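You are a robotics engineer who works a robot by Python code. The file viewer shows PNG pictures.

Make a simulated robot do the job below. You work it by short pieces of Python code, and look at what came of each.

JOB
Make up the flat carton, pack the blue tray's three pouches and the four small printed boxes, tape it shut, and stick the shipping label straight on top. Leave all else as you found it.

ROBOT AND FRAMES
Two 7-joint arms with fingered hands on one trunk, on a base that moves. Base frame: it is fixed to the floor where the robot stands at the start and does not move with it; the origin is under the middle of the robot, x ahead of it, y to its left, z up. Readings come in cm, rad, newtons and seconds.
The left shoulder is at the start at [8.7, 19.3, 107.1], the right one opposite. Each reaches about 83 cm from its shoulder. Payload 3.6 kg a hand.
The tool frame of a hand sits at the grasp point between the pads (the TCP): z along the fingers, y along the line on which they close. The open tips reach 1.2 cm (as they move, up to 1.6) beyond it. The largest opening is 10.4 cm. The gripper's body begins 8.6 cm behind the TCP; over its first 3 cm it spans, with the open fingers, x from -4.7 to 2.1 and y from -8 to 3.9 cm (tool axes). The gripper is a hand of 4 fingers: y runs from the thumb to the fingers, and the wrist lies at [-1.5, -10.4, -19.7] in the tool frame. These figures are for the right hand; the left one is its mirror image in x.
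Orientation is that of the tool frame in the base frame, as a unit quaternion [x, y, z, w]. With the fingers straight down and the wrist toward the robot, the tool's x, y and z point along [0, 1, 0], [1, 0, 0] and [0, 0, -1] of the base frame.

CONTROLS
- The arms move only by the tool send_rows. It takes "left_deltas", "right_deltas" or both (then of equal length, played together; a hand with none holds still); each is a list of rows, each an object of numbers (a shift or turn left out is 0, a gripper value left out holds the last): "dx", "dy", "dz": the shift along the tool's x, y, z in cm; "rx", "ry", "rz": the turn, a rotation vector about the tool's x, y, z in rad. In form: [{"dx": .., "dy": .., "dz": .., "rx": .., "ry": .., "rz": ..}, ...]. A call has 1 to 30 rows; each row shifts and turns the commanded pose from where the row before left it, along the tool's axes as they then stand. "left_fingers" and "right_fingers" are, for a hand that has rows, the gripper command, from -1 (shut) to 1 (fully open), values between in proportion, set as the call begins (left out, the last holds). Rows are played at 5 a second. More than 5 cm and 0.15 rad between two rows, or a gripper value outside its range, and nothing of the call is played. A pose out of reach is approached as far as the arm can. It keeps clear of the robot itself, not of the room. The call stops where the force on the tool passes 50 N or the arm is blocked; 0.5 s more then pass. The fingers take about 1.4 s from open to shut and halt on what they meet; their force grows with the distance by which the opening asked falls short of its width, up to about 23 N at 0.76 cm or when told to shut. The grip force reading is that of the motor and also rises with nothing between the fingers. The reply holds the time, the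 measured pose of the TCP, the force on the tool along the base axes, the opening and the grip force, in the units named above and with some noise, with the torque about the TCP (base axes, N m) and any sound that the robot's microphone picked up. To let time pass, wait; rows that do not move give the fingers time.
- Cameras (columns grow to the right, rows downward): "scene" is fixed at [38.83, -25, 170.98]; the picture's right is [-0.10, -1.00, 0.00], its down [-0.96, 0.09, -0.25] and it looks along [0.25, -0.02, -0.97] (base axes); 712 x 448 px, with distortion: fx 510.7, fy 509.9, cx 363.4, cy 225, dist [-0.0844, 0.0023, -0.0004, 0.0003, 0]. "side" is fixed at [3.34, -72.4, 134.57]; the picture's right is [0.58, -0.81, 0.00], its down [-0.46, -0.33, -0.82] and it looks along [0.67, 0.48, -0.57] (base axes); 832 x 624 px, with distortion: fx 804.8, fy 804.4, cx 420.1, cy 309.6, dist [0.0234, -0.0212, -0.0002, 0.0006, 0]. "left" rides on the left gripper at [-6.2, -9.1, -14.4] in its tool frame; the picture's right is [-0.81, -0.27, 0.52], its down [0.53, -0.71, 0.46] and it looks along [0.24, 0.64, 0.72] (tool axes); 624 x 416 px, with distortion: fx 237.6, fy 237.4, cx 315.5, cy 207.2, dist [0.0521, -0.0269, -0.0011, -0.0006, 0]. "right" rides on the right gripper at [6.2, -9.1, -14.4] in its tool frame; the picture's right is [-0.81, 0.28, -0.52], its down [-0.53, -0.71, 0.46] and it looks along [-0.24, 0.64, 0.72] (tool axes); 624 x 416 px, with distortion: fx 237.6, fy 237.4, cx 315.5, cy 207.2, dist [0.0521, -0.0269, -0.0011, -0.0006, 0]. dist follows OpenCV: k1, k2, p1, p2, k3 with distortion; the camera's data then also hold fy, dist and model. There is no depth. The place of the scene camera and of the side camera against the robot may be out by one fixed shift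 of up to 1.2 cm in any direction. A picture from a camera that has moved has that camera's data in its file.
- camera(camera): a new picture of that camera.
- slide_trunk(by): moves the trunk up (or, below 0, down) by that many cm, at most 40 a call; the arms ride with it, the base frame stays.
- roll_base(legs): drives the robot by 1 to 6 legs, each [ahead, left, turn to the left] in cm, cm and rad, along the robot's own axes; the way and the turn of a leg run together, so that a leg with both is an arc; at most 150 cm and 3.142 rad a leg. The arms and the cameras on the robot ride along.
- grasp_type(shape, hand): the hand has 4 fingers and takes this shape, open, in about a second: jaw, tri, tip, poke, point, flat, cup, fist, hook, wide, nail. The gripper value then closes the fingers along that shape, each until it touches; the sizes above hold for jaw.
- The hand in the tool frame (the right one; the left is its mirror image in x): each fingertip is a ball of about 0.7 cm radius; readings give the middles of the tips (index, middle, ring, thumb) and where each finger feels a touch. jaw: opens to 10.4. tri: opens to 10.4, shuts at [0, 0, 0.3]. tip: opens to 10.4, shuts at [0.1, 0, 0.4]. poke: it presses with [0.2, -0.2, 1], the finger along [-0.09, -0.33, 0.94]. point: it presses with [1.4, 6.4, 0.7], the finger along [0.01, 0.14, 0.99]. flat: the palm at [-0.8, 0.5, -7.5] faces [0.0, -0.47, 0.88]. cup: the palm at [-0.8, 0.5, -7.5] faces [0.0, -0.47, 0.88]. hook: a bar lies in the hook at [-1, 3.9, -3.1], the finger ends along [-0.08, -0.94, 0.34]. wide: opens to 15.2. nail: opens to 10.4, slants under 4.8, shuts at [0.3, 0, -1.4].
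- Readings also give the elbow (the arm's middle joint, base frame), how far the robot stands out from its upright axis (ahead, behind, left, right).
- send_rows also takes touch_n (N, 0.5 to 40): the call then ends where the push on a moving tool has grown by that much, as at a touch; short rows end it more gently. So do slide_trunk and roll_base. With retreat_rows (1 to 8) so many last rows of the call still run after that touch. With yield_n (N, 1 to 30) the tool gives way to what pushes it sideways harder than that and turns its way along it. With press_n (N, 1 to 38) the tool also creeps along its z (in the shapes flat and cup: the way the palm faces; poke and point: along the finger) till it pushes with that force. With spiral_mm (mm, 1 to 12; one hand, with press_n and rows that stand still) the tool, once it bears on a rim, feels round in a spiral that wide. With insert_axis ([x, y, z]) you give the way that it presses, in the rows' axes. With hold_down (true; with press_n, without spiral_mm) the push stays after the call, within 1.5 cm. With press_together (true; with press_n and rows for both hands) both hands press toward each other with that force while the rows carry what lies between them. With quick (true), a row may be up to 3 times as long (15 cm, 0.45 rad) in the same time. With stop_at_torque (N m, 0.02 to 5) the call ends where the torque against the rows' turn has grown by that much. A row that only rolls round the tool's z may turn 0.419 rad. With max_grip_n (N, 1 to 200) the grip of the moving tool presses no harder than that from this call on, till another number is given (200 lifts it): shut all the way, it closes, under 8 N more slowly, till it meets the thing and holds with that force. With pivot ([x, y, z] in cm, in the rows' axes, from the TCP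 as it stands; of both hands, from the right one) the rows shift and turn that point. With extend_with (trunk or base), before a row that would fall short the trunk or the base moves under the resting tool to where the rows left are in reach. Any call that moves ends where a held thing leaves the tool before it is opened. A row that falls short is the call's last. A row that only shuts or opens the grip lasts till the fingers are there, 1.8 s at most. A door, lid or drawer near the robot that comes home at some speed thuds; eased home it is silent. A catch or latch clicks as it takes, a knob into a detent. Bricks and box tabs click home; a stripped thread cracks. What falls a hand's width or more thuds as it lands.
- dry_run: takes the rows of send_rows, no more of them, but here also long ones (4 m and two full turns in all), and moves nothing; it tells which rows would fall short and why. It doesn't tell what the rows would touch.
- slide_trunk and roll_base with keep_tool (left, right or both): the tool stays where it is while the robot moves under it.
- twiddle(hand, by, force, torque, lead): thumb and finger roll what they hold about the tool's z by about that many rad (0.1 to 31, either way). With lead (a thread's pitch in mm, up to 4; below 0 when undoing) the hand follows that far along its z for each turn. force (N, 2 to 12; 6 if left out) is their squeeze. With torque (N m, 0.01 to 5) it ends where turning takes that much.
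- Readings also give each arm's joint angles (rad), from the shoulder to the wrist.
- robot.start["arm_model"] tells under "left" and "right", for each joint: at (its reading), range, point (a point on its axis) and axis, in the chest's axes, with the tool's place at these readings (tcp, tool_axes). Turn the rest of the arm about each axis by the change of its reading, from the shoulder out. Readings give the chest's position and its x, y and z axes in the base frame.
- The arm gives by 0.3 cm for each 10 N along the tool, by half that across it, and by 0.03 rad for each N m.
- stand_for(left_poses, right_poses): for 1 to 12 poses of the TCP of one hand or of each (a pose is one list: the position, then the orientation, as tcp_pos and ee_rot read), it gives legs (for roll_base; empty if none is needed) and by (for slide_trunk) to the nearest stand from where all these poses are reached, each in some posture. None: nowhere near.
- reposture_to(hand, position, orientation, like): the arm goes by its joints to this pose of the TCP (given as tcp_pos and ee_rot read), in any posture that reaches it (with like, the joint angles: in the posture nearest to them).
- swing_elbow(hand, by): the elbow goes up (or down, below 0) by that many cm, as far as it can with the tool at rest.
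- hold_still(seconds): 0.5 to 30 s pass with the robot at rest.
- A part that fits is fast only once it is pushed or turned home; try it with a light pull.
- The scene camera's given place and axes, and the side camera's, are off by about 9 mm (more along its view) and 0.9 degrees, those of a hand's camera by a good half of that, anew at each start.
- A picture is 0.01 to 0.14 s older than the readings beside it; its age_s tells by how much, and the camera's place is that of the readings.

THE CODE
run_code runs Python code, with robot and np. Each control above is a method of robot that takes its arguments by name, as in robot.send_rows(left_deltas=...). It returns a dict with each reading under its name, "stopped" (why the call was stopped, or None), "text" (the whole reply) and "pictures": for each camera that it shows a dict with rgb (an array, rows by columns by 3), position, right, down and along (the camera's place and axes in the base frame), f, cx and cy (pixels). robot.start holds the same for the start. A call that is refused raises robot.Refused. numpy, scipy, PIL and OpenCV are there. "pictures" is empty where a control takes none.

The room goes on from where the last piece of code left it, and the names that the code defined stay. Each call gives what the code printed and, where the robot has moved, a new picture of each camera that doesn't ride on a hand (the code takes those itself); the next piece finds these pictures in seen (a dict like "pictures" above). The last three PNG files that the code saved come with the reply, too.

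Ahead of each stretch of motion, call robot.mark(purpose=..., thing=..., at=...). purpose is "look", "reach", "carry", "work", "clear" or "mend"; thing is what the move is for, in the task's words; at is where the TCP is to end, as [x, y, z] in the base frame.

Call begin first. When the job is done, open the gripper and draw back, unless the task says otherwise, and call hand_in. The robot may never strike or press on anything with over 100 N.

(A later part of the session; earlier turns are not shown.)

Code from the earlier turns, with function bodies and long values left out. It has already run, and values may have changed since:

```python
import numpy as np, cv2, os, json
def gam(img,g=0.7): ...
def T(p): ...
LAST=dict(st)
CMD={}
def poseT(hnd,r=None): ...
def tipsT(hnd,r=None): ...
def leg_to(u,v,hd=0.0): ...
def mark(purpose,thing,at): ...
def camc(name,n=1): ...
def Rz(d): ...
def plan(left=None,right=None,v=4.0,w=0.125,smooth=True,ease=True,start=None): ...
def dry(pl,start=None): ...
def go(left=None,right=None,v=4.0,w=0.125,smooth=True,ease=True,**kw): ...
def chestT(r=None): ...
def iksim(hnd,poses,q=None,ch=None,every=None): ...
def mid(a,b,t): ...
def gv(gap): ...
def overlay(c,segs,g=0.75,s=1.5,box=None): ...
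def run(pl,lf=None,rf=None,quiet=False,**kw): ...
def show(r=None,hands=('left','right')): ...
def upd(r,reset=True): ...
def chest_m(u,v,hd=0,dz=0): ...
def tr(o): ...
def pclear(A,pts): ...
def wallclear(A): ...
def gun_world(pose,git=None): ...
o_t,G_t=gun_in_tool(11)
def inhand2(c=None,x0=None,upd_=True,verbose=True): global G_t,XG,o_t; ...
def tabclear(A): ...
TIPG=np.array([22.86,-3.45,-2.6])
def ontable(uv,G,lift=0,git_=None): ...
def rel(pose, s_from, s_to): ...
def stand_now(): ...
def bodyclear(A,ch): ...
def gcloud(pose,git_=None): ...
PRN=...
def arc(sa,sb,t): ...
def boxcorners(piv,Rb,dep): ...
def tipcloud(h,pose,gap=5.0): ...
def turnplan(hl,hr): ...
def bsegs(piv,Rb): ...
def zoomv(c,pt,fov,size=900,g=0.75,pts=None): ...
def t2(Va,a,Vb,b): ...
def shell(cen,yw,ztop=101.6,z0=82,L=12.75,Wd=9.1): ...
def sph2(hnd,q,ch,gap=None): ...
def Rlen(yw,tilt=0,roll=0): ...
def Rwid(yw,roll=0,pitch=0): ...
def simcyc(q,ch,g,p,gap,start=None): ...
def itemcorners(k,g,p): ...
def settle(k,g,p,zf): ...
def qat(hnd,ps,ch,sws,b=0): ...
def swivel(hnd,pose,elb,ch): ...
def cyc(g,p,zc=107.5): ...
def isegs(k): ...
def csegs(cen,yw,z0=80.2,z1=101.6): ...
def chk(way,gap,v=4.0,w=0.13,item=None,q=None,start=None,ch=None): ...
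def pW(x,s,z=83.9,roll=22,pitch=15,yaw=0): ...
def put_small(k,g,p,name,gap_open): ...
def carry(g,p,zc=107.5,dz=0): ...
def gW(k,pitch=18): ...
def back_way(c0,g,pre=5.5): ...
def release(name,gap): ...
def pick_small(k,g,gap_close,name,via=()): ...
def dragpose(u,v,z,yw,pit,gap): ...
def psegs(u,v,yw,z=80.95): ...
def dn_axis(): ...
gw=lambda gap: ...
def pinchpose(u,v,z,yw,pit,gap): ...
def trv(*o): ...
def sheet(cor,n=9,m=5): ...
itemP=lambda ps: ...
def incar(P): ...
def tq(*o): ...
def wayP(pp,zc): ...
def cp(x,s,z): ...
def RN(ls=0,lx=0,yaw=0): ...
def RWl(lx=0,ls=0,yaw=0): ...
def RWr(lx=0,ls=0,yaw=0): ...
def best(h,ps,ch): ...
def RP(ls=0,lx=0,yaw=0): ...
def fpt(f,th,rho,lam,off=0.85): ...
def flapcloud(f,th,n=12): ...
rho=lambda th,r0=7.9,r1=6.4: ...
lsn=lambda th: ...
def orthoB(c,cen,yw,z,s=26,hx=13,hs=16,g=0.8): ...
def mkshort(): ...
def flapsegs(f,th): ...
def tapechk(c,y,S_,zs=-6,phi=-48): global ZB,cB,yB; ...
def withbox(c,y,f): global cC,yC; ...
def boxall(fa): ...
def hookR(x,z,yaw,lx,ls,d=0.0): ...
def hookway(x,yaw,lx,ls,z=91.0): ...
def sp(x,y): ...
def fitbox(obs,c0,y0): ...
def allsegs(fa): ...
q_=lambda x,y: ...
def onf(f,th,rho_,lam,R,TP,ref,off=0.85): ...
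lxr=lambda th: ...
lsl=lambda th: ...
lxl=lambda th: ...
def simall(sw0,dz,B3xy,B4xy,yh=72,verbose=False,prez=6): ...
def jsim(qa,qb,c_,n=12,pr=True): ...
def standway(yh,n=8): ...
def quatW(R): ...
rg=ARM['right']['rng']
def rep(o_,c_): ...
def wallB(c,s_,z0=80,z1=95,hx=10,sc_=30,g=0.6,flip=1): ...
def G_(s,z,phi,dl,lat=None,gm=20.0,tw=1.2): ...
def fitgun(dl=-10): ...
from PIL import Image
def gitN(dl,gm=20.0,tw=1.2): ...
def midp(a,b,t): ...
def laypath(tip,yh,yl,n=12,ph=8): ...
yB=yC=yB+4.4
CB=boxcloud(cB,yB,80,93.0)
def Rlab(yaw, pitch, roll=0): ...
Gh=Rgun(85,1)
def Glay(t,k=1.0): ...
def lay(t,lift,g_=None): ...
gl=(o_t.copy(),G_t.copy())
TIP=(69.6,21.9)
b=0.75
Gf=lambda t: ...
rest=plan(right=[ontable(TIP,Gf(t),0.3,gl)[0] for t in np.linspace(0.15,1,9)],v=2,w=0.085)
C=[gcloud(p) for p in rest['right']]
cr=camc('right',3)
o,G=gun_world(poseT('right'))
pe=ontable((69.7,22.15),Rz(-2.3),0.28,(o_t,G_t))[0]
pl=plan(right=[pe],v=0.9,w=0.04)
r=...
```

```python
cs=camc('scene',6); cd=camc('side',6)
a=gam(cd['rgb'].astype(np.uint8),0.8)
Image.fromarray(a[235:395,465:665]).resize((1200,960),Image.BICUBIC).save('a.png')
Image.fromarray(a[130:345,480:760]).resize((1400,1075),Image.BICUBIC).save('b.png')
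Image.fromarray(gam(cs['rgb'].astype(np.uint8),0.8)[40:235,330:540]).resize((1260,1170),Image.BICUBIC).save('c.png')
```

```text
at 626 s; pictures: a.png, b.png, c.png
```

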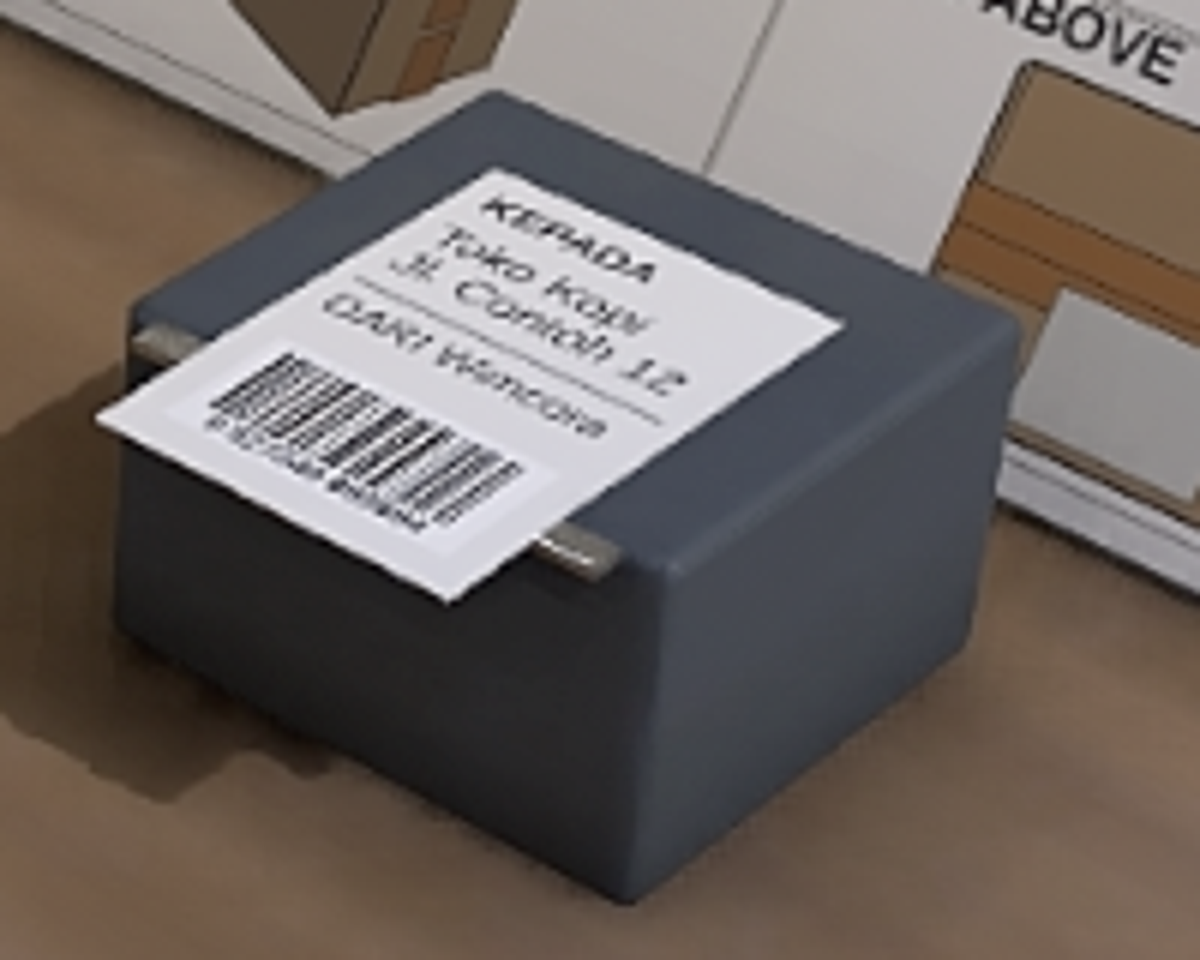

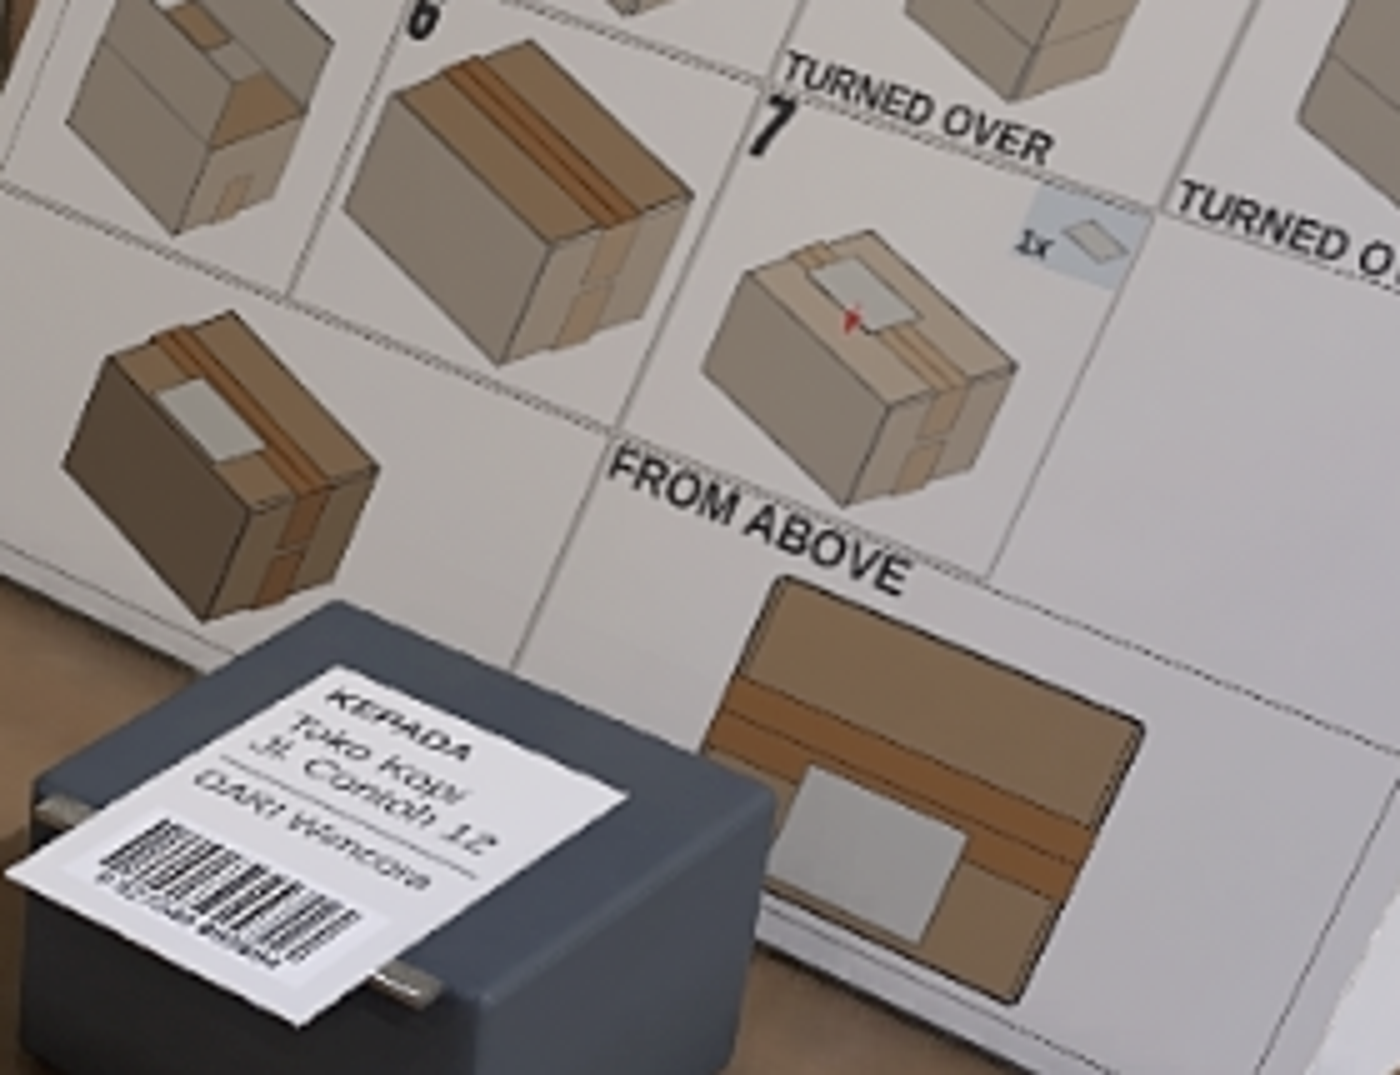

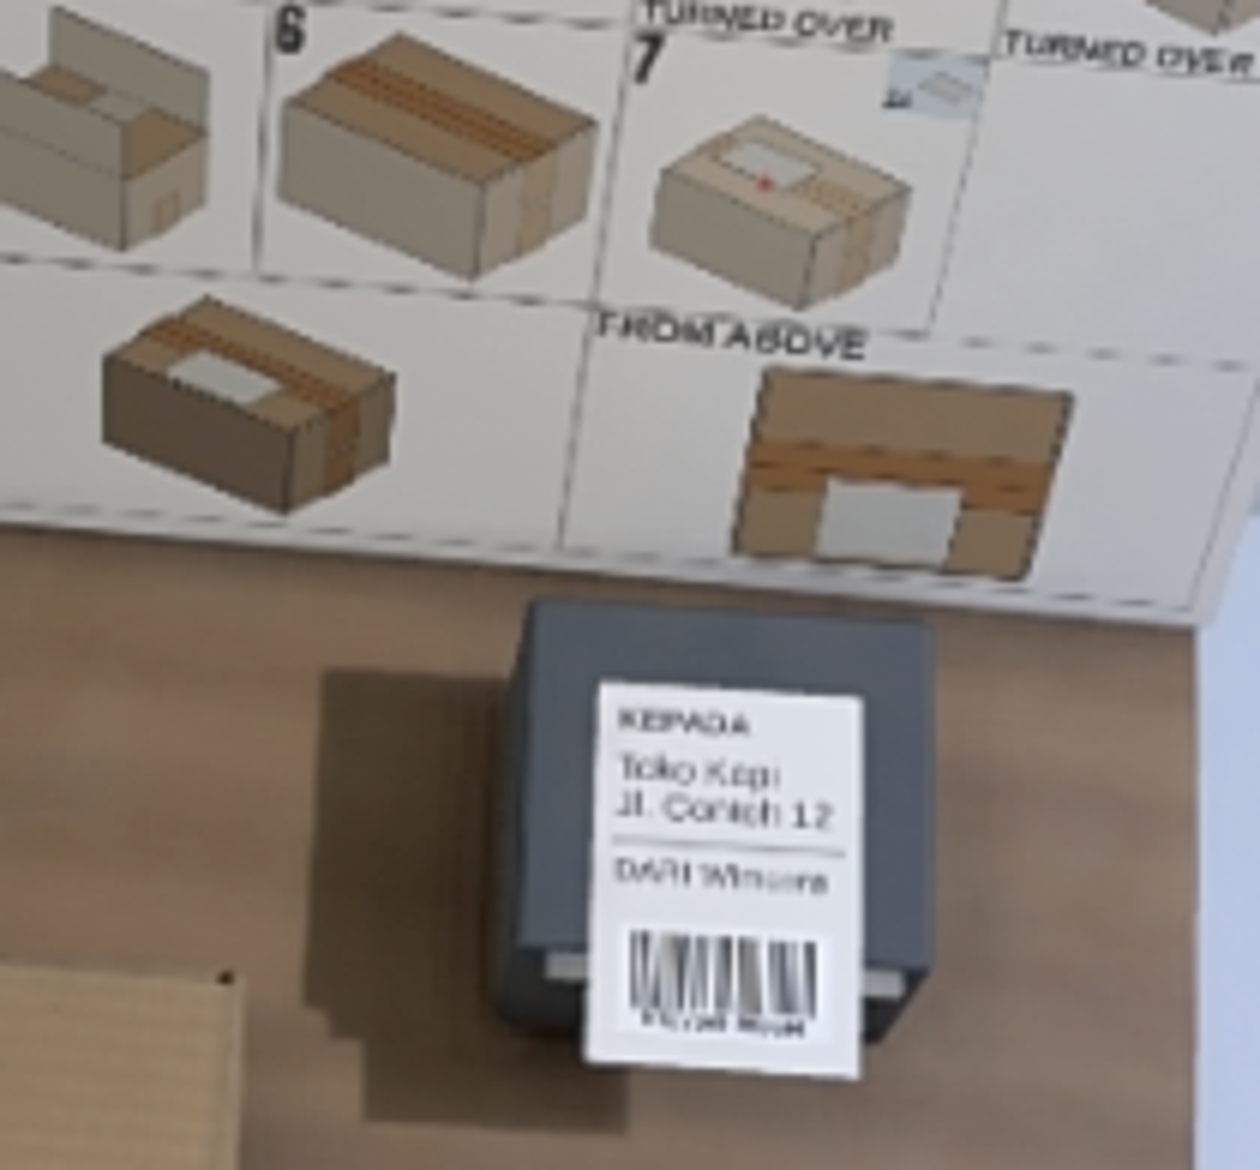

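```python
S_=lambda x,y:(330+(x+.5)/6-.5,40+(y+.5)/6-.5); D_=lambda x,y:(465+(x+.5)/6-.5,235+(y+.5)/6-.5)
pts={'near L':((584,1061),(94,418)),'near R':((860,1079),(449,604)),'far L':((598,681),(497,168)),'far R':((863,697),(847,324)),'bar R front':((906,995),(598,578)),'bar R back':((903,972),(622,550)),'bar L front':((546,976),(133,345)),'printer R front':((933,968),(668,575))}
for k,(a_,b_) in pts.items():
    print(k,tr([(cs,S_(*a_)),(cd,D_(*b_))]))
```

```text
near L [ 67.84 -26.54  87.33]
near R [ 67.79 -34.26  87.32]
far L [ 79.31 -26.58  87.4 ]
far R [ 79.31 -34.26  87.39]
bar R front [ 70.32 -35.51  87.19]
bar R back [ 70.99 -35.43  87.35]
bar L front [ 70.3  -25.39  87.17]
printer R front [ 71.18 -36.29  87.19]
at 626 s; pictures: none, as the robot has not moved
```

```python
s5=stand_now(); ch=chestT(); qR=np.array(LAST['right_joint angles']); qL=np.array(LAST['left_joint angles']); p0,R0=poseT('right')
pickL=(np.array([68.6,-29.8,87.4]),Rlab(0,2)); pre=(pickL[0]+[-7,0,1.5],pickL[1])
placeL=(cp(-4.0,4.6,96.2),Rlab(yB-90,17))
U1=(p0+[-2.5,-1,6],R0)
for nm,U2 in dict(a=(np.array([50,16,101.]),R0),b=(np.array([52,14,101.]),Rz(-25)@R0),c=(np.array([54,12,101.]),mid(R0,Rz(23)@pre[1],0.35)),d=(np.array([56,8,102.]),mid(R0,Rz(23)@pre[1],0.55))).items():
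    pp=plan(right=[U1,U2])['right']; o=iksim('right',pp); S=[sph2('right',k[0],ch,5.5) for k in o]
    print(nm,len(pp),'err %.1f'%max(k[1] for k in o),'car %.1f'%min(pclear(A,CB) for A in S),o[-1][0],o[-1][2].round(0))
    s6=(-1,-8,6,s5[3]); c6=chest_m(*s6); P6=rel(U2,s5,s6)
    pp=plan(right=[(np.array([59,-25,99.]),mid(P6[1],pre[1],0.75)),pre,pickL,(pickL[0]+[-1,0,6],pickL[1]),(np.array([57,-19,99.]),Rlab(-1,12)),placeL],start={'right':P6})['right']; o=iksim('right',pp,o[-1][0],c6); Q=np.array([k[0] for k in o]); S=[sph2('right',k[0],c6,3) for k in o]
    print('   ',P6[0].round(0),'err %.1f m %.2f'%(max(k[1] for k in o),np.minimum(Q-rg[:,0],rg[:,1]-Q).min()),'car',[round(float(pclear(A,CB)),1) for A in S[::3]],Q[len(Q)//2],Q[-1])
```

```text
a 7 err 0.0 car 9.3 [ 2.32  0.57 -2.38  1.94  0.64 -0.35  0.76] [ 45. -20. 135.]
    [ 52.  -8. 101.] err 0.0 m 0.15 car [6.9, 6.0, 5.1, 6.1, 5.9, 8.0, 8.2, 5.8, 3.1, 0.6] [ 1.87  0.84 -2.23  1.8   0.33 -0.82 -1.08] [ 1.91  0.42 -2.11  1.99  0.74 -1.28 -1.14]
b 8 err 0.0 car 9.2 [ 2.23  0.58 -2.23  2.    0.64 -0.81  1.01] [ 46. -20. 133.]
    [ 53. -11. 101.] err 0.0 m 0.31 car [6.9, 6.2, 5.3, 5.6, 5.3, 5.7, 8.6, 8.5, 3.9, 2.7] [ 1.93  0.82 -2.24  1.86  0.36 -0.89 -0.93] [ 1.91  0.42 -2.11  1.99  0.74 -1.28 -1.14]
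c 9 err 0.0 car 9.2 [ 2.31  0.57 -2.33  1.94  0.97 -0.62 -0.19] [ 45. -20. 135.]
    [ 54. -14. 101.] err 0.0 m 0.29 car [5.7, 5.2, 5.6, 6.6, 8.3, 7.9, 3.0, 1.3] [ 1.69  0.78 -2.22  1.61  0.07 -0.78 -1.11] [ 1.91  0.42 -2.11  1.99  0.74 -1.28 -1.14]
d 12 err 0.0 car 9.0 [ 2.26  0.68 -2.26  2.04  0.88 -0.86 -0.56] [ 46. -23. 133.]
    [ 54. -18. 102.] err 0.0 m 0.32 car [6.3, 6.0, 6.1, 8.3, 8.2, 3.0, 1.3] [ 1.66  0.63 -2.22  1.27  0.18 -0.58 -1.15] [ 1.91  0.42 -2.11  1.99  0.74 -1.28 -1.14]
at 626 s; pictures: none, as the robot has not moved
```

```python
U2=(np.array([55,10,102.]),mid(R0,Rz(23)@pre[1],0.5))
pl=plan(right=[U1,U2],v=3.6,w=0.12)
tp=(tipsT('right')-p0)@R0
print([ (p+tp@R.T)[:,2].min().round(1) for p,R in pl['right']],[p.round(0).tolist() for p,R in pl['right']][:4])
r=dry(pl)
if 'every row is in reach' in r['text']:
    mark('reach','shipping label',pickL[0]); r=run(pl)
    if not r['bad']:
        s6=(-1,-8,6,s5[3]); qR=np.array(LAST['right_joint angles'])
        cl_=[(round(pclear(sph2('right',qR,chest_m(*arc(s5,s6,t)),5.5),CB),1),round(tabclear(sph2('left',qL,chest_m(*arc(s5,s6,t)),5)),1),round(pclear(sph2('left',qL,chest_m(*arc(s5,s6,t)),5),CB),1)) for t in np.linspace(0,1,5)]; print(cl_)
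        if min(min(x) for x in cl_)>3:
            r=robot.roll_base(legs=[leg_to(-1,-8,np.radians(6))]); upd(r); show(r); print(stand_now())
```

```text
[np.float64(82.9), np.float64(86.0), np.float64(88.4), np.float64(89.2), np.float64(90.1), np.float64(91.2), np.float64(92.5), np.float64(93.8), np.float64(95.3), np.float64(96.9), np.float64(98.5), np.float64(99.1)] [[47.0, 26.0, 83.0], [46.0, 26.0, 87.0], [46.0, 25.0, 89.0], [46.0, 25.0, 90.0]]
every row is in reach
t 629.0 
R p [ 54.7    9.89 102.05] y [-0.43  0.62 -0.66] z [ 0.86  0.06 -0.51] F [-0.3  0.4 -1.1] M [-0.    0.03 -0.03] gap 5.35 0.0 elb [ 43. -17. 140.] q [ 2.48  0.42 -2.56  2.02  0.85 -0.6  -0.17] touch 
  > stops so far: 1, the hardest at 56 N
[(np.float64(11.5), np.float64(7.6), np.float64(20.0)), (np.float64(7.5), np.float64(6.4), np.float64(15.7)), (np.float64(6.8), np.float64(5.8), np.float64(11.6)), (np.float64(6.8), np.float64(5.7), np.float64(8.1)), (np.float64(6.8), np.float64(5.7), np.float64(5.8))]
t 631.0 
L p [32.93  3.78 84.93] y [ 0.86 -0.16  0.48] z [ 0.32 -0.56 -0.76] F [-0.3 -0.2 -1.4] M [-0.01  0.01 -0.03] gap 4.97 0.0 elb [-11.  18.  98.] q [-0.16  0.23 -0.01  2.04  1.26 -0.67 -0.69] touch 
R p [ 54.14 -15.7  102.  ] y [-0.13  0.74 -0.66] z [ 0.81 -0.31 -0.51] F [-0.4  0.5  0. ] M [ 0.04 -0.01 -0.01] gap 5.35 0.0 elb [ 32. -35. 140.] q [ 2.48  0.42 -2.56  2.02  0.85 -0.6  -0.16] touch 
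  > stops so far: 1, the hardest at 56 N
(np.float64(-0.7039853782738905), np.float64(-8.133443587262198), np.float64(5.706027906293556), np.float64(-1.5199999999999818))
at 631 s; pictures: scene, side
```

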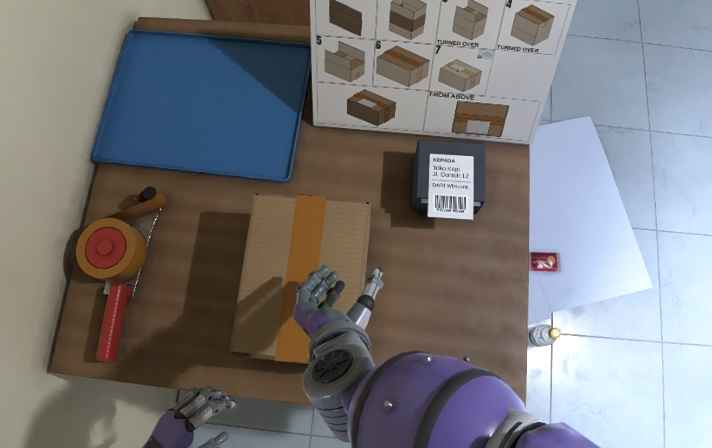

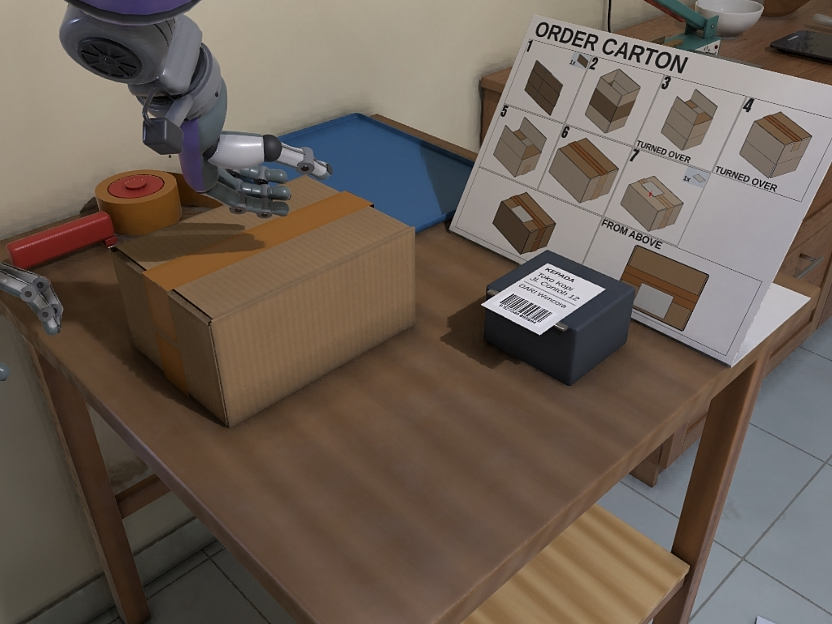

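```python
ch=chestT(); p0,R0=poseT('right')
pickL=(np.array([68.55,-30.4,87.4]),Rlab(0,2)); pre=(pickL[0]+[-5,0,0.4],pickL[1])
pl=plan(right=[(np.array([58.5,-27,97.]),mid(R0,pre[1],0.7)),pre],v=3.2,w=0.12); o=iksim('right',pl['right'],every=3); S=[sph2('right',k[0],ch,4) for k in o]
print('car',[round(float(pclear(A,CB)),1) for A in S],'tab',min(map(tabclear,S)),'prn',min(pclear(A,PRN) for A in S))
r=dry(pl)
if 'every row is in reach' in r['text'] and min(pclear(A,CB) for A in S)>3:
    mark('reach','shipping label',pickL[0]); r=run(pl,rf=gv(3.0)); print(tipsT('right'))
    cr=camc('right',4); LBL=np.array([[67.82,-26.55,87.33],[67.8,-34.26,87.33],[79.31,-34.26,87.39],[79.31,-26.57,87.39]])
    Image.fromarray(overlay(cr,[(LBL[i],LBL[(i+1)%4]) for i in range(4)],0.9,2)).save('c.png')
```

```text
r 0 [ 2.36  0.56 -2.41  2.02  0.86 -0.74 -0.38] err 0.0 elb [ 32. -39. 137.] wr [ 40. -17. 119.]
r 3 [ 2.14  0.8  -2.26  2.02  0.66 -0.9  -0.83] err 0.0 elb [ 31. -45. 130.] wr [ 41. -22. 115.]
r 6 [ 1.97  0.87 -2.24  1.93  0.39 -0.89 -1.08] err 0.0 elb [ 30. -47. 126.] wr [ 41. -26. 110.]
r 9 [ 1.72  0.79 -2.22  1.59  0.09 -0.75 -1.11] err 0.0 elb [ 31. -45. 120.] wr [ 44. -29. 100.]
r 10 [ 1.69  0.76 -2.22  1.53  0.06 -0.73 -1.1 ] err 0.0 elb [ 31. -44. 120.] wr [ 44. -29.  99.]
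car [5.8, 5.2, 5.5, 5.4, 5.1, 5.4, 6.2, 7.7, 8.5, 9.0, 8.9] tab 3.6452102363888486 prn 4.063769876033009
every row is in reach
t 633.7 
R p [ 63.44 -30.34  87.7 ] y [-0.03 -0.   -1.  ] z [ 1.   -0.   -0.03] F [0.1 0.  0.4] M [-0.02 -0.02 -0.01] gap 2.78 0.2 elb [ 30. -45. 119.] q [ 1.67  0.78 -2.17  1.54  0.07 -0.74 -1.15] touch 
  > stops so far: 1, the hardest at 56 N
[[ 63.71 -30.93  85.56]
 [ 63.76 -29.29  85.47]
 [ 63.34 -27.52  85.42]
 [ 63.75 -30.36  90.03]]
at 634 s; pictures: scene, side, c.png
```

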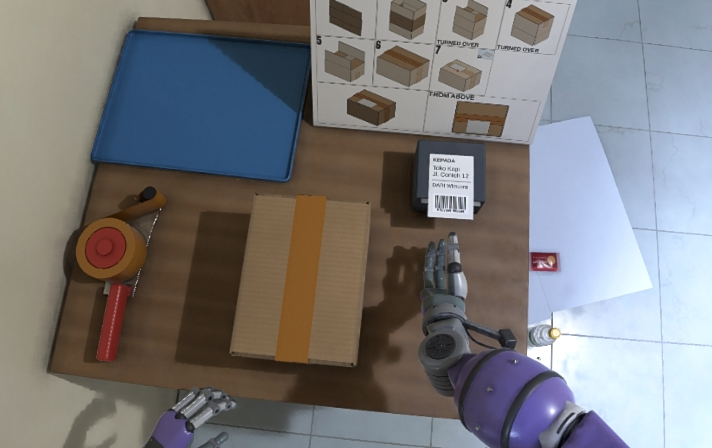

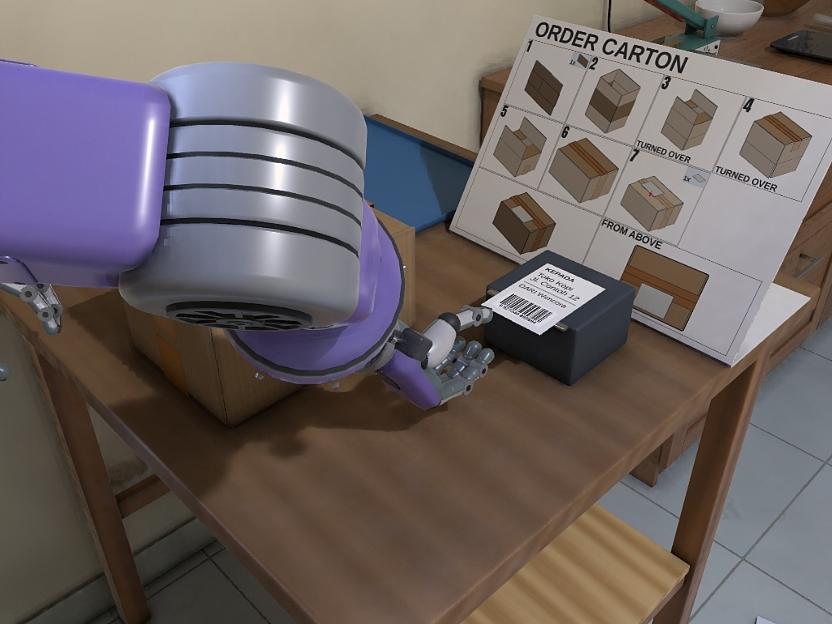

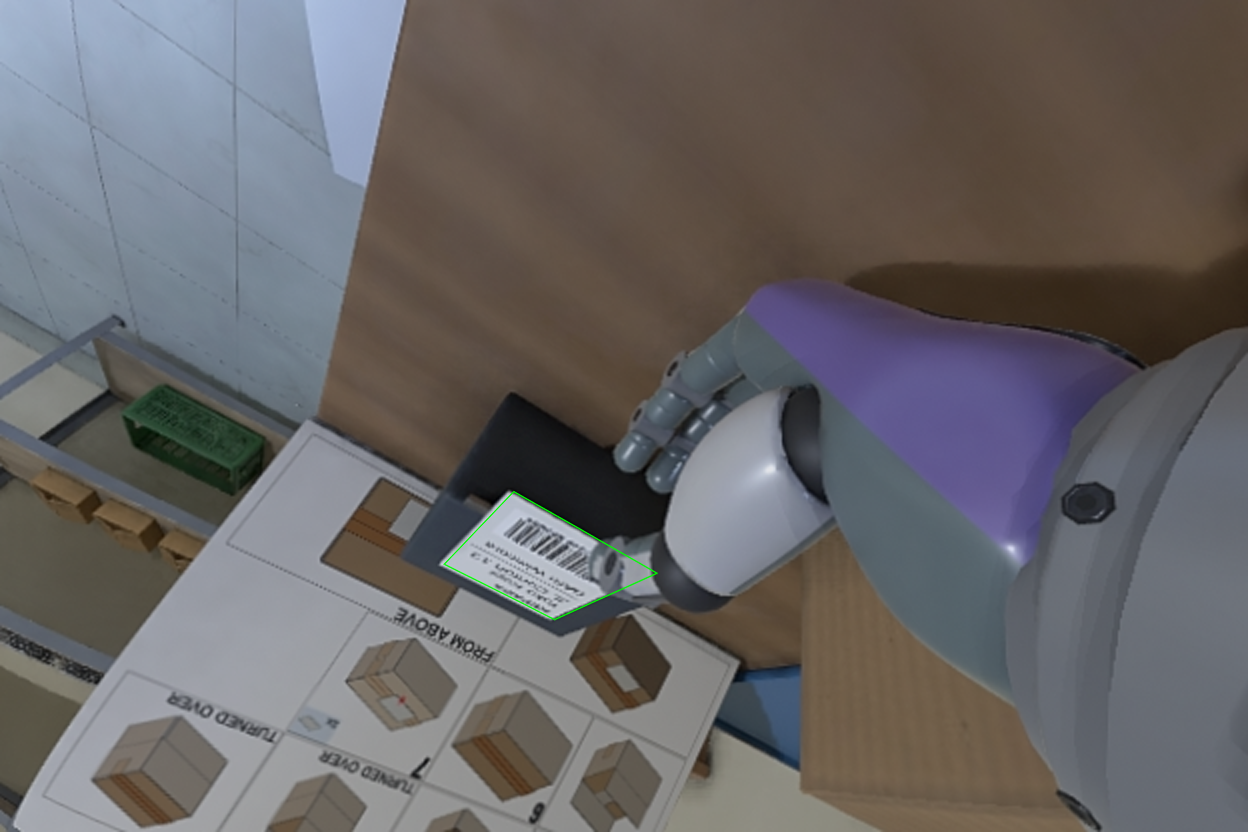

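```python
pickL=(np.array([68.78,-30.45,87.42]),Rlab(0,2))
mark('reach','shipping label',pickL[0])
r=go(right=[pickL],v=1.6); print(tipsT('right'))
if not r['bad'] and np.abs(T(r['right_force'])).max()<2.5:
    r=robot.send_rows(right_deltas=[{}],right_fingers=-1,max_grip_n=10); upd(r,reset=False); show(r,('right',)); print(tipsT('right'))
cr=camc('right',4); Image.fromarray(overlay(cr,[(LBL[i],LBL[(i+1)%4]) for i in range(4)],0.9,4,(170,180,400,340))).save('c.png')
cd=camc('side',3); Image.fromarray(overlay(cd,[(LBL[i],LBL[(i+1)%4]) for i in range(4)],0.9,5,(430,235,650,400))).save('b.png')
```

```text
t 635.0 
R p [ 68.74 -30.62  87.4 ] y [-0.04 -0.   -1.  ] z [ 1.   -0.   -0.04] F [0.2 0.4 0.7] M [0.04 0.02 0.02] gap 2.78 0.1 elb [ 32. -42. 118.] q [ 1.66  0.67 -2.16  1.28  0.17 -0.58 -1.2 ] touch 
  > stops so far: 1, the hardest at 56 N
[[ 69.01 -31.21  85.26]
 [ 69.06 -29.57  85.16]
 [ 68.64 -27.8   85.12]
 [ 69.07 -30.64  89.73]]
t 636.5 
R p [ 68.77 -30.64  87.41] y [-0.04  0.   -1.  ] z [ 1.   -0.   -0.04] F [ 0.4 -0.3  0.1] M [-0.04 -0.02 -0.02] gap 0.0 10.5 elb [ 32. -42. 118.] q [ 1.66  0.67 -2.16  1.28  0.17 -0.58 -1.2 ] touch [[0.57, -0.17, 0.4], [-1.06, -0.14, 0.39], None, [-0.02, -0.22, 0.36]]
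  > stops so far: 1, the hardest at 56 N
[[ 69.21 -31.23  87.12]
 [ 69.17 -29.48  86.99]
 [ 68.9  -27.84  87.4 ]
 [ 69.09 -30.68  88.25]]
at 637 s; pictures: scene, side, c.png, b.png
```

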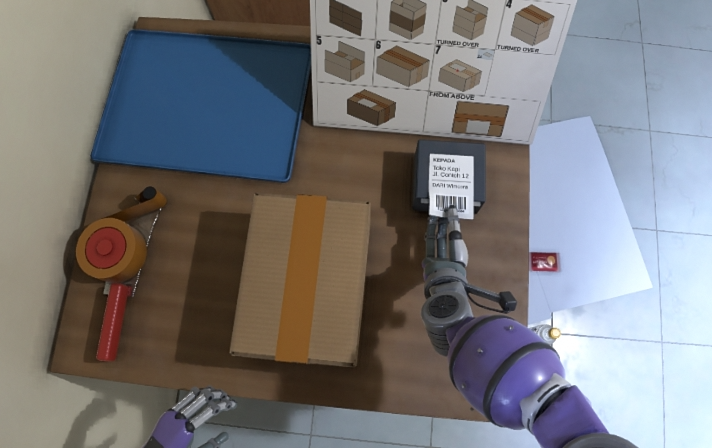

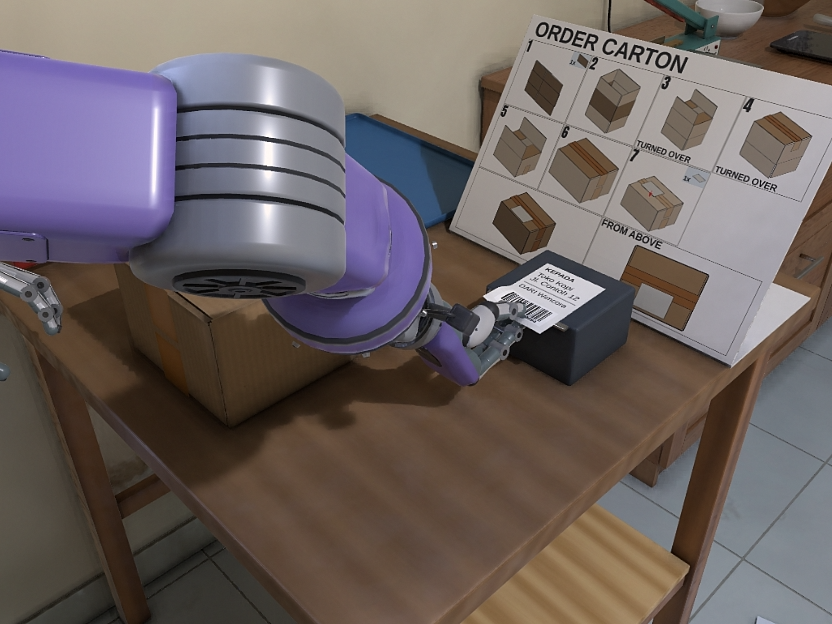

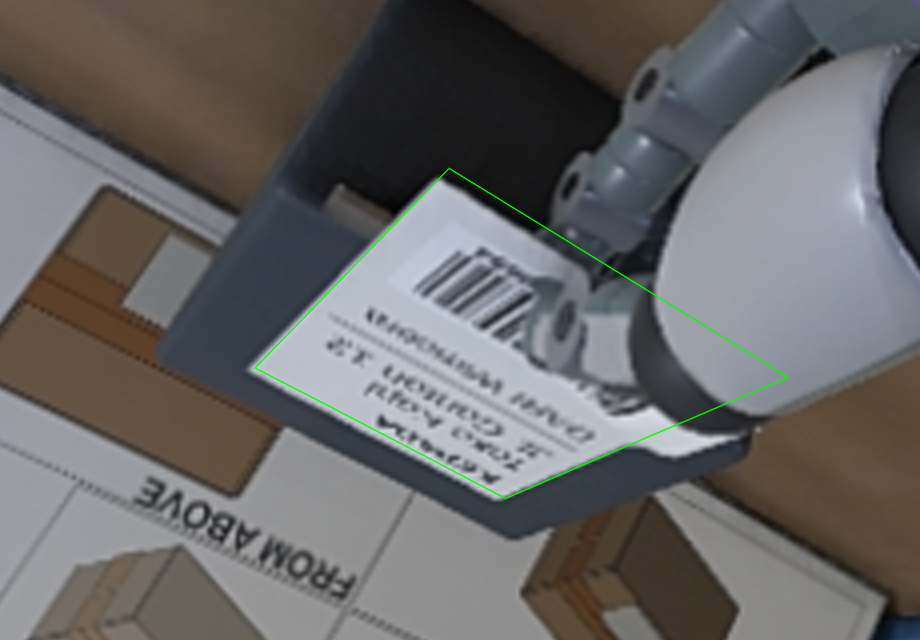

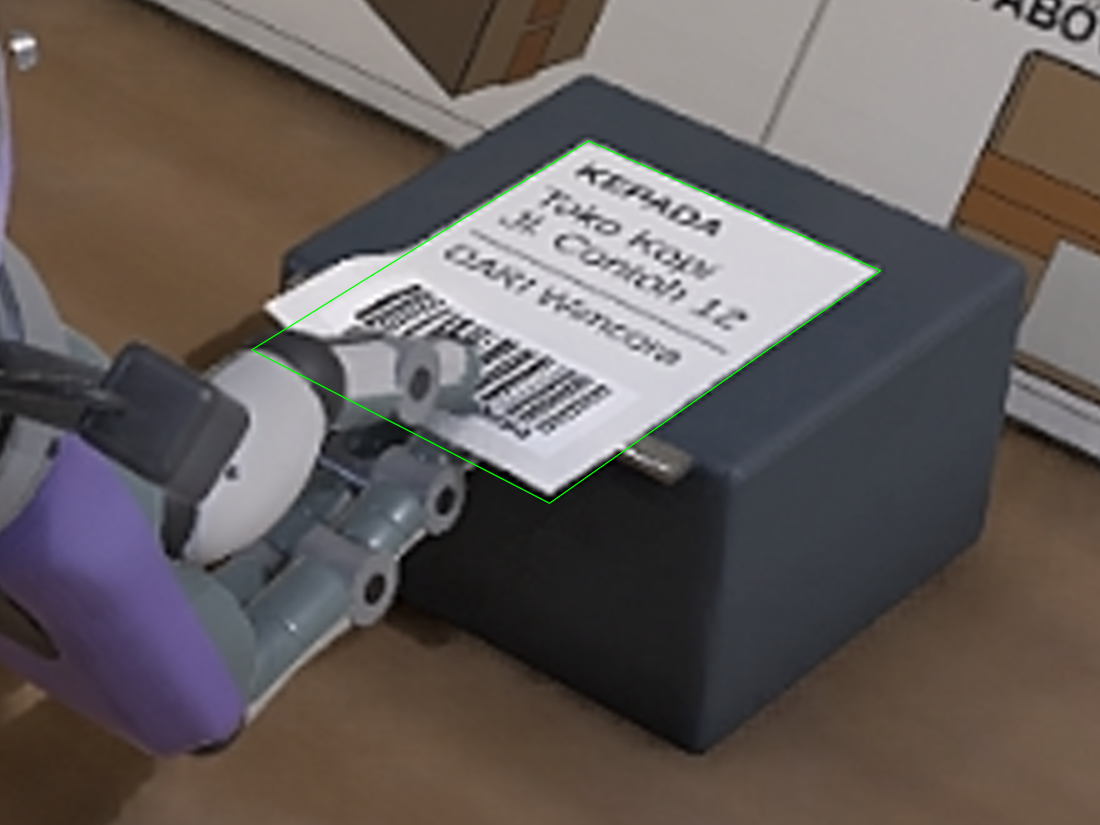

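```python
p0,R0=CMD['right']
wp=[(p0+[0.2,0,2.5],R0),(p0+[-0.5,0.5,6.5],R0),(np.array([66.5,-27.5,99.]),R0)]
mark('carry','shipping label',cp(-4.6,4.6,95))
r=go(right=wp,v=1.2); print(tipsT('right'))
cr=camc('right',4); Image.fromarray(overlay(cr,[],0.9,4,(130,130,420,380))).save('c.png')
cd=camc('side',3); Image.fromarray(overlay(cd,[],0.9,4,(400,100,700,400))).save('b.png')
cs=camc('scene',3); Image.fromarray(overlay(cs,[],0.9,5,(340,100,540,300))).save('a.png')
```

```text
t 639.4 
R p [ 66.42 -27.58  98.98] y [-0.04 -0.   -1.  ] z [ 1.   -0.   -0.04] F [-0.2  0.3  0.2] M [0.01 0.03 0.01] gap 0.0 9.5 elb [ 31. -45. 126.] q [ 1.94  0.79 -2.16  1.67  0.43 -0.8  -1.42] touch [[0.61, -0.24, 0.39], [-1.07, -0.28, 0.25], None, [-0.06, -0.21, 0.29]]
  > stops so far: 1, the hardest at 56 N
[[ 66.9  -28.21  98.83]
 [ 66.82 -26.42  98.56]
 [ 66.54 -24.78  98.96]
 [ 66.74 -27.62  99.82]]
at 639 s; pictures: scene, side, c.png, b.png, a.png
```

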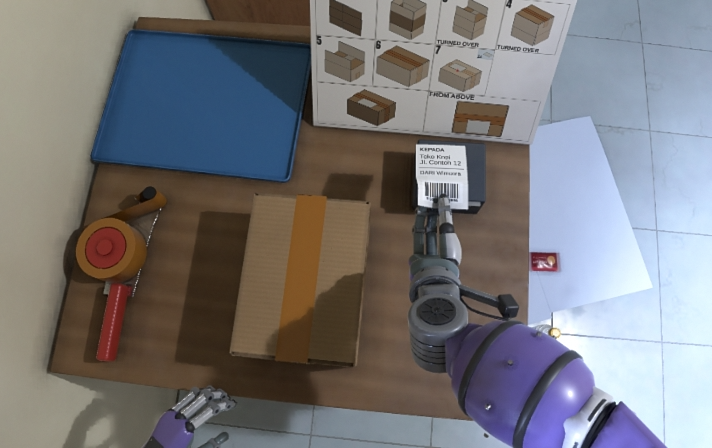

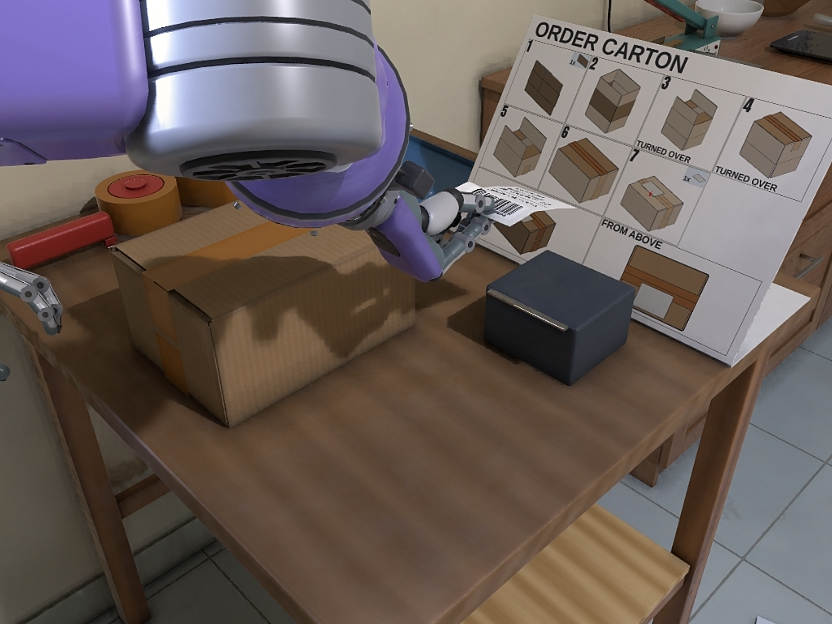

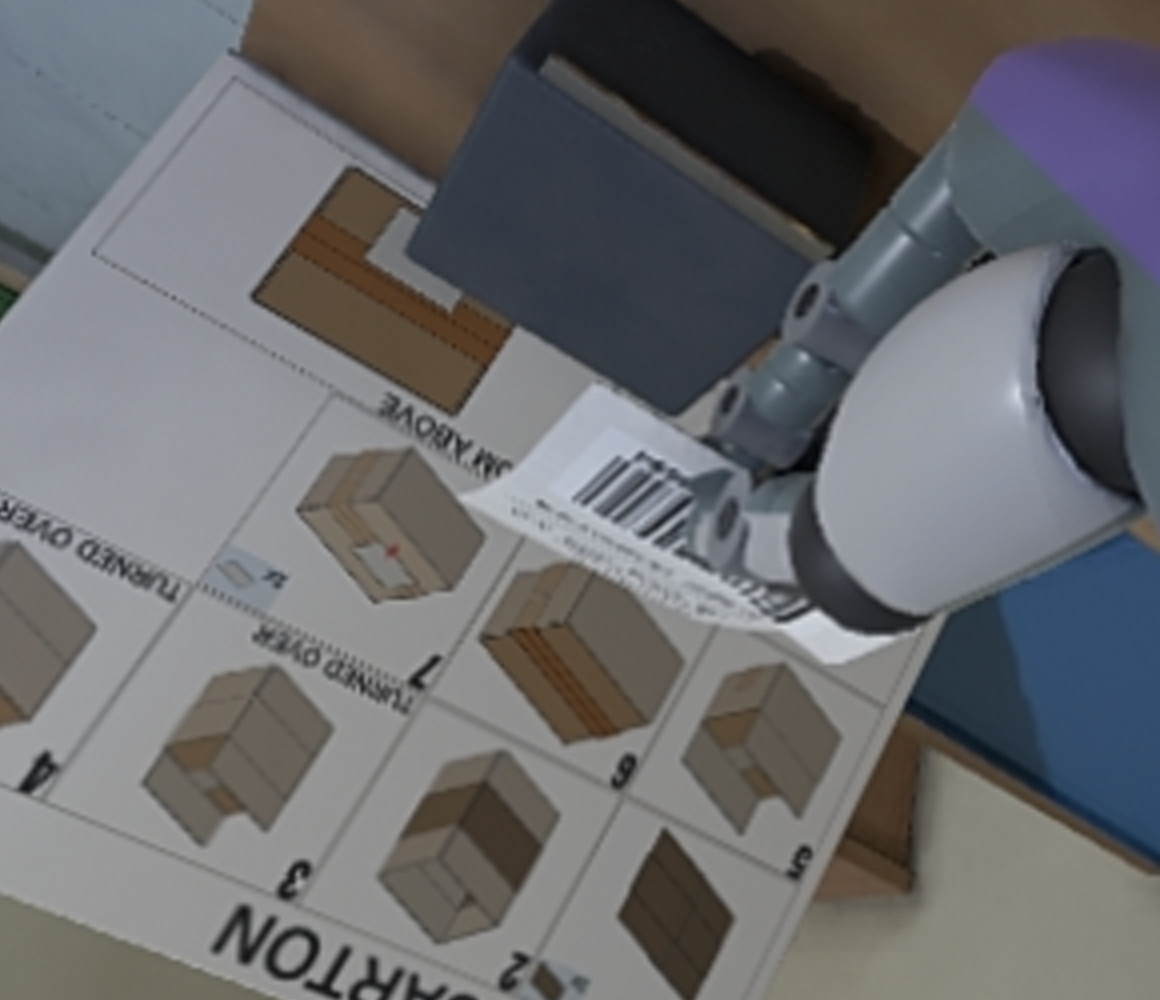

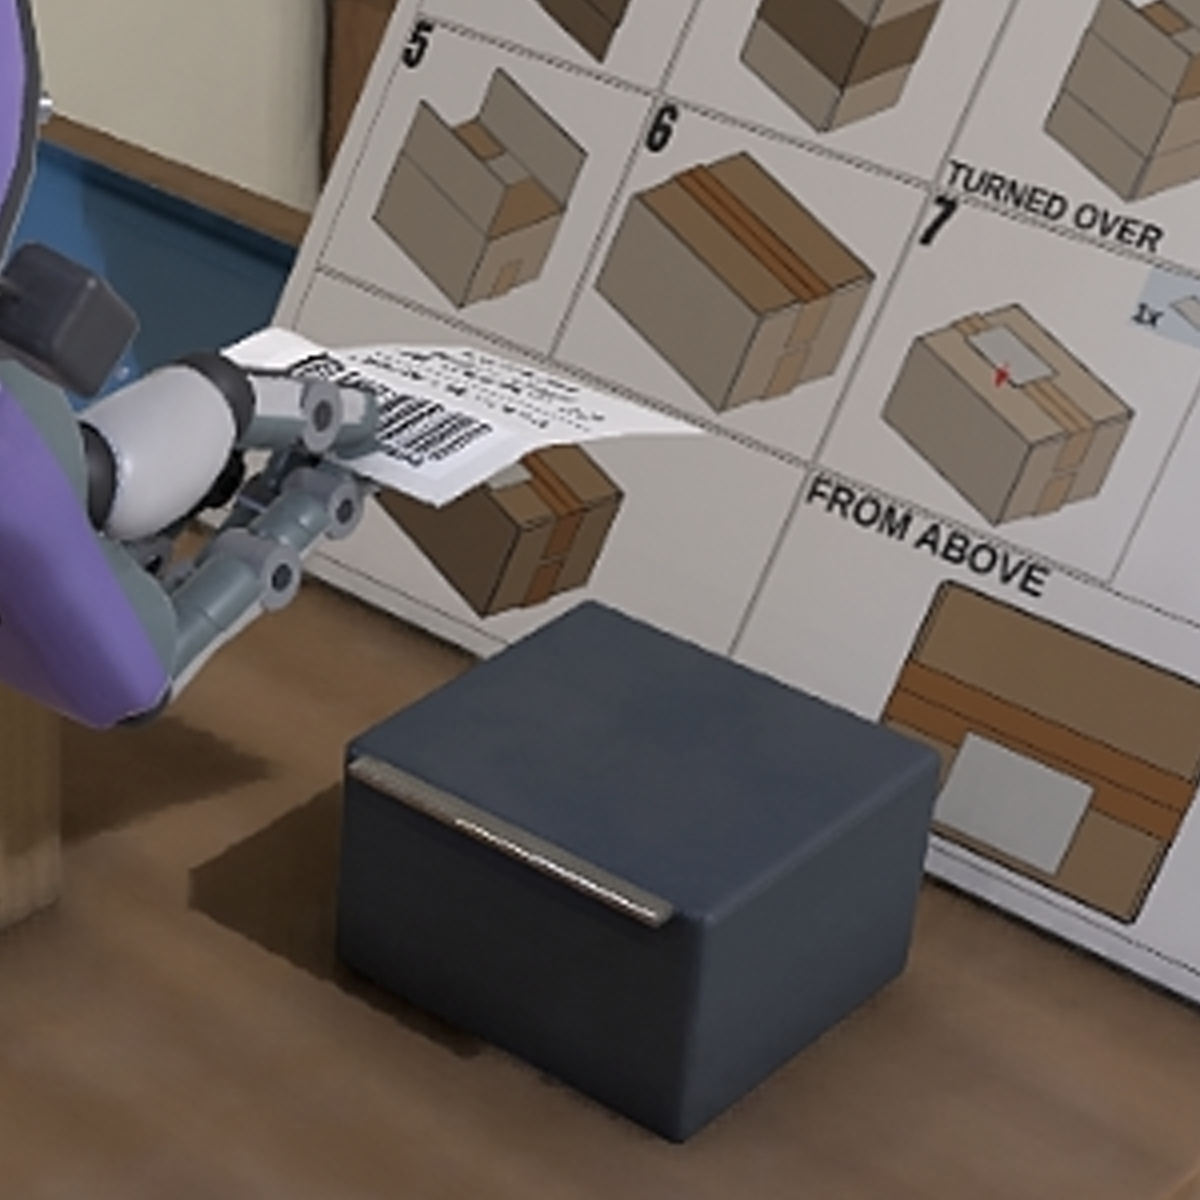

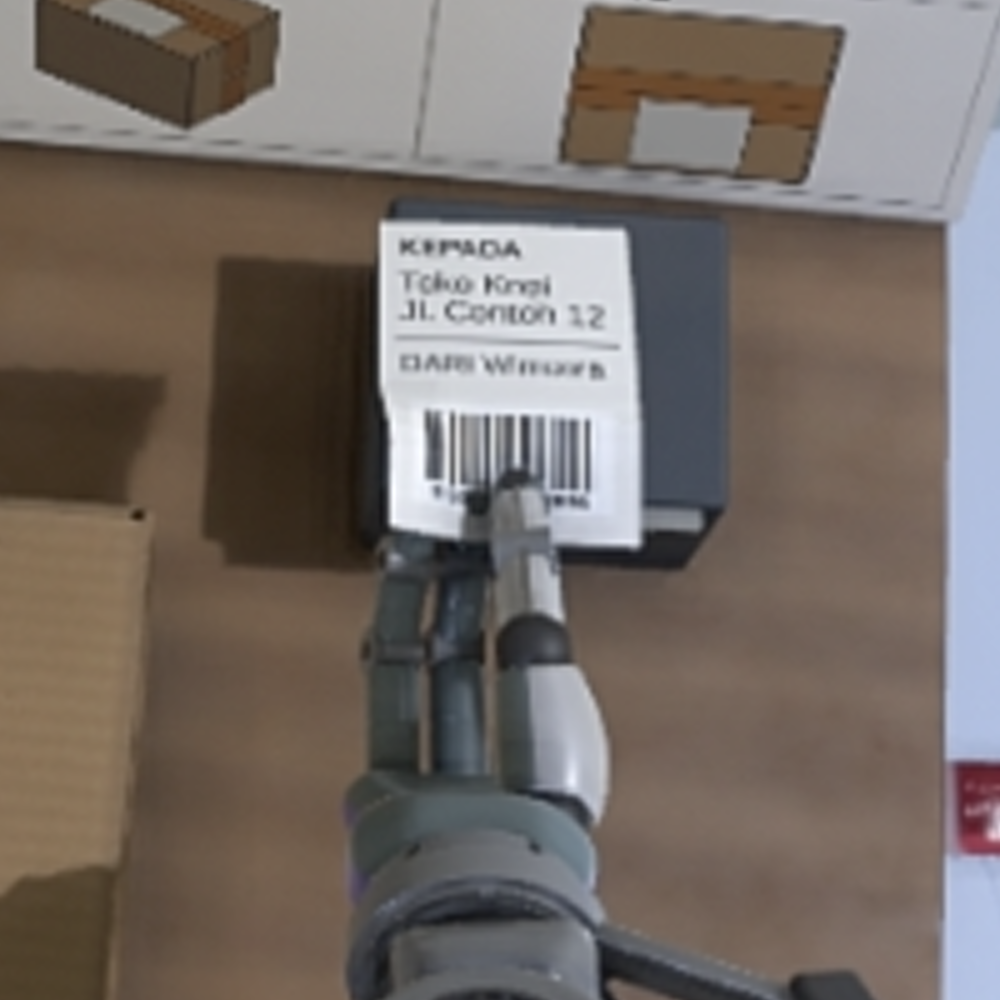

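```python
px=lambda ox,oy,s:(lambda x,y:(ox+(x+.5)/s-.5,oy+(y+.5)/s-.5))
S_=px(340,100,5); D_=px(400,100,4); R_=px(130,130,4)
fR=tr([(cs,S_(627,228)),(cd,D_(712,431)),(cr,R_(459,494))]); nR=tr([(cs,S_(641,549)),(cd,D_(439,506)),(cr,R_(597,381))]); nL=tr([(cs,S_(391,527)),(cd,D_(221,351))]); fL=tr([(cs,S_(379,221)),(cd,D_(460,346))])
for k,v in dict(fR=fR,fL=fL,nR=nR,nL=nL).items(): print(k,v,(v-poseT('right')[0])@poseT('right')[1])
print(np.linalg.norm(fR-fL),np.linalg.norm(fR-nR),np.linalg.norm(fL-nL))
```

```text
fR [ 76.9  -31.12  96.82] [ 3.53  1.76 10.55]
fL [ 76.62 -23.39  96.69] [-4.2   1.89 10.27]
nR [ 65.79 -31.22  99.15] [ 3.63 -0.14 -0.63]
nL [ 65.84 -24.06 100.42] [-3.53 -1.42 -0.64]
7.740060682586747 11.347743527676329 11.426096356750154
at 639 s; pictures: none, as the robot has not moved
```

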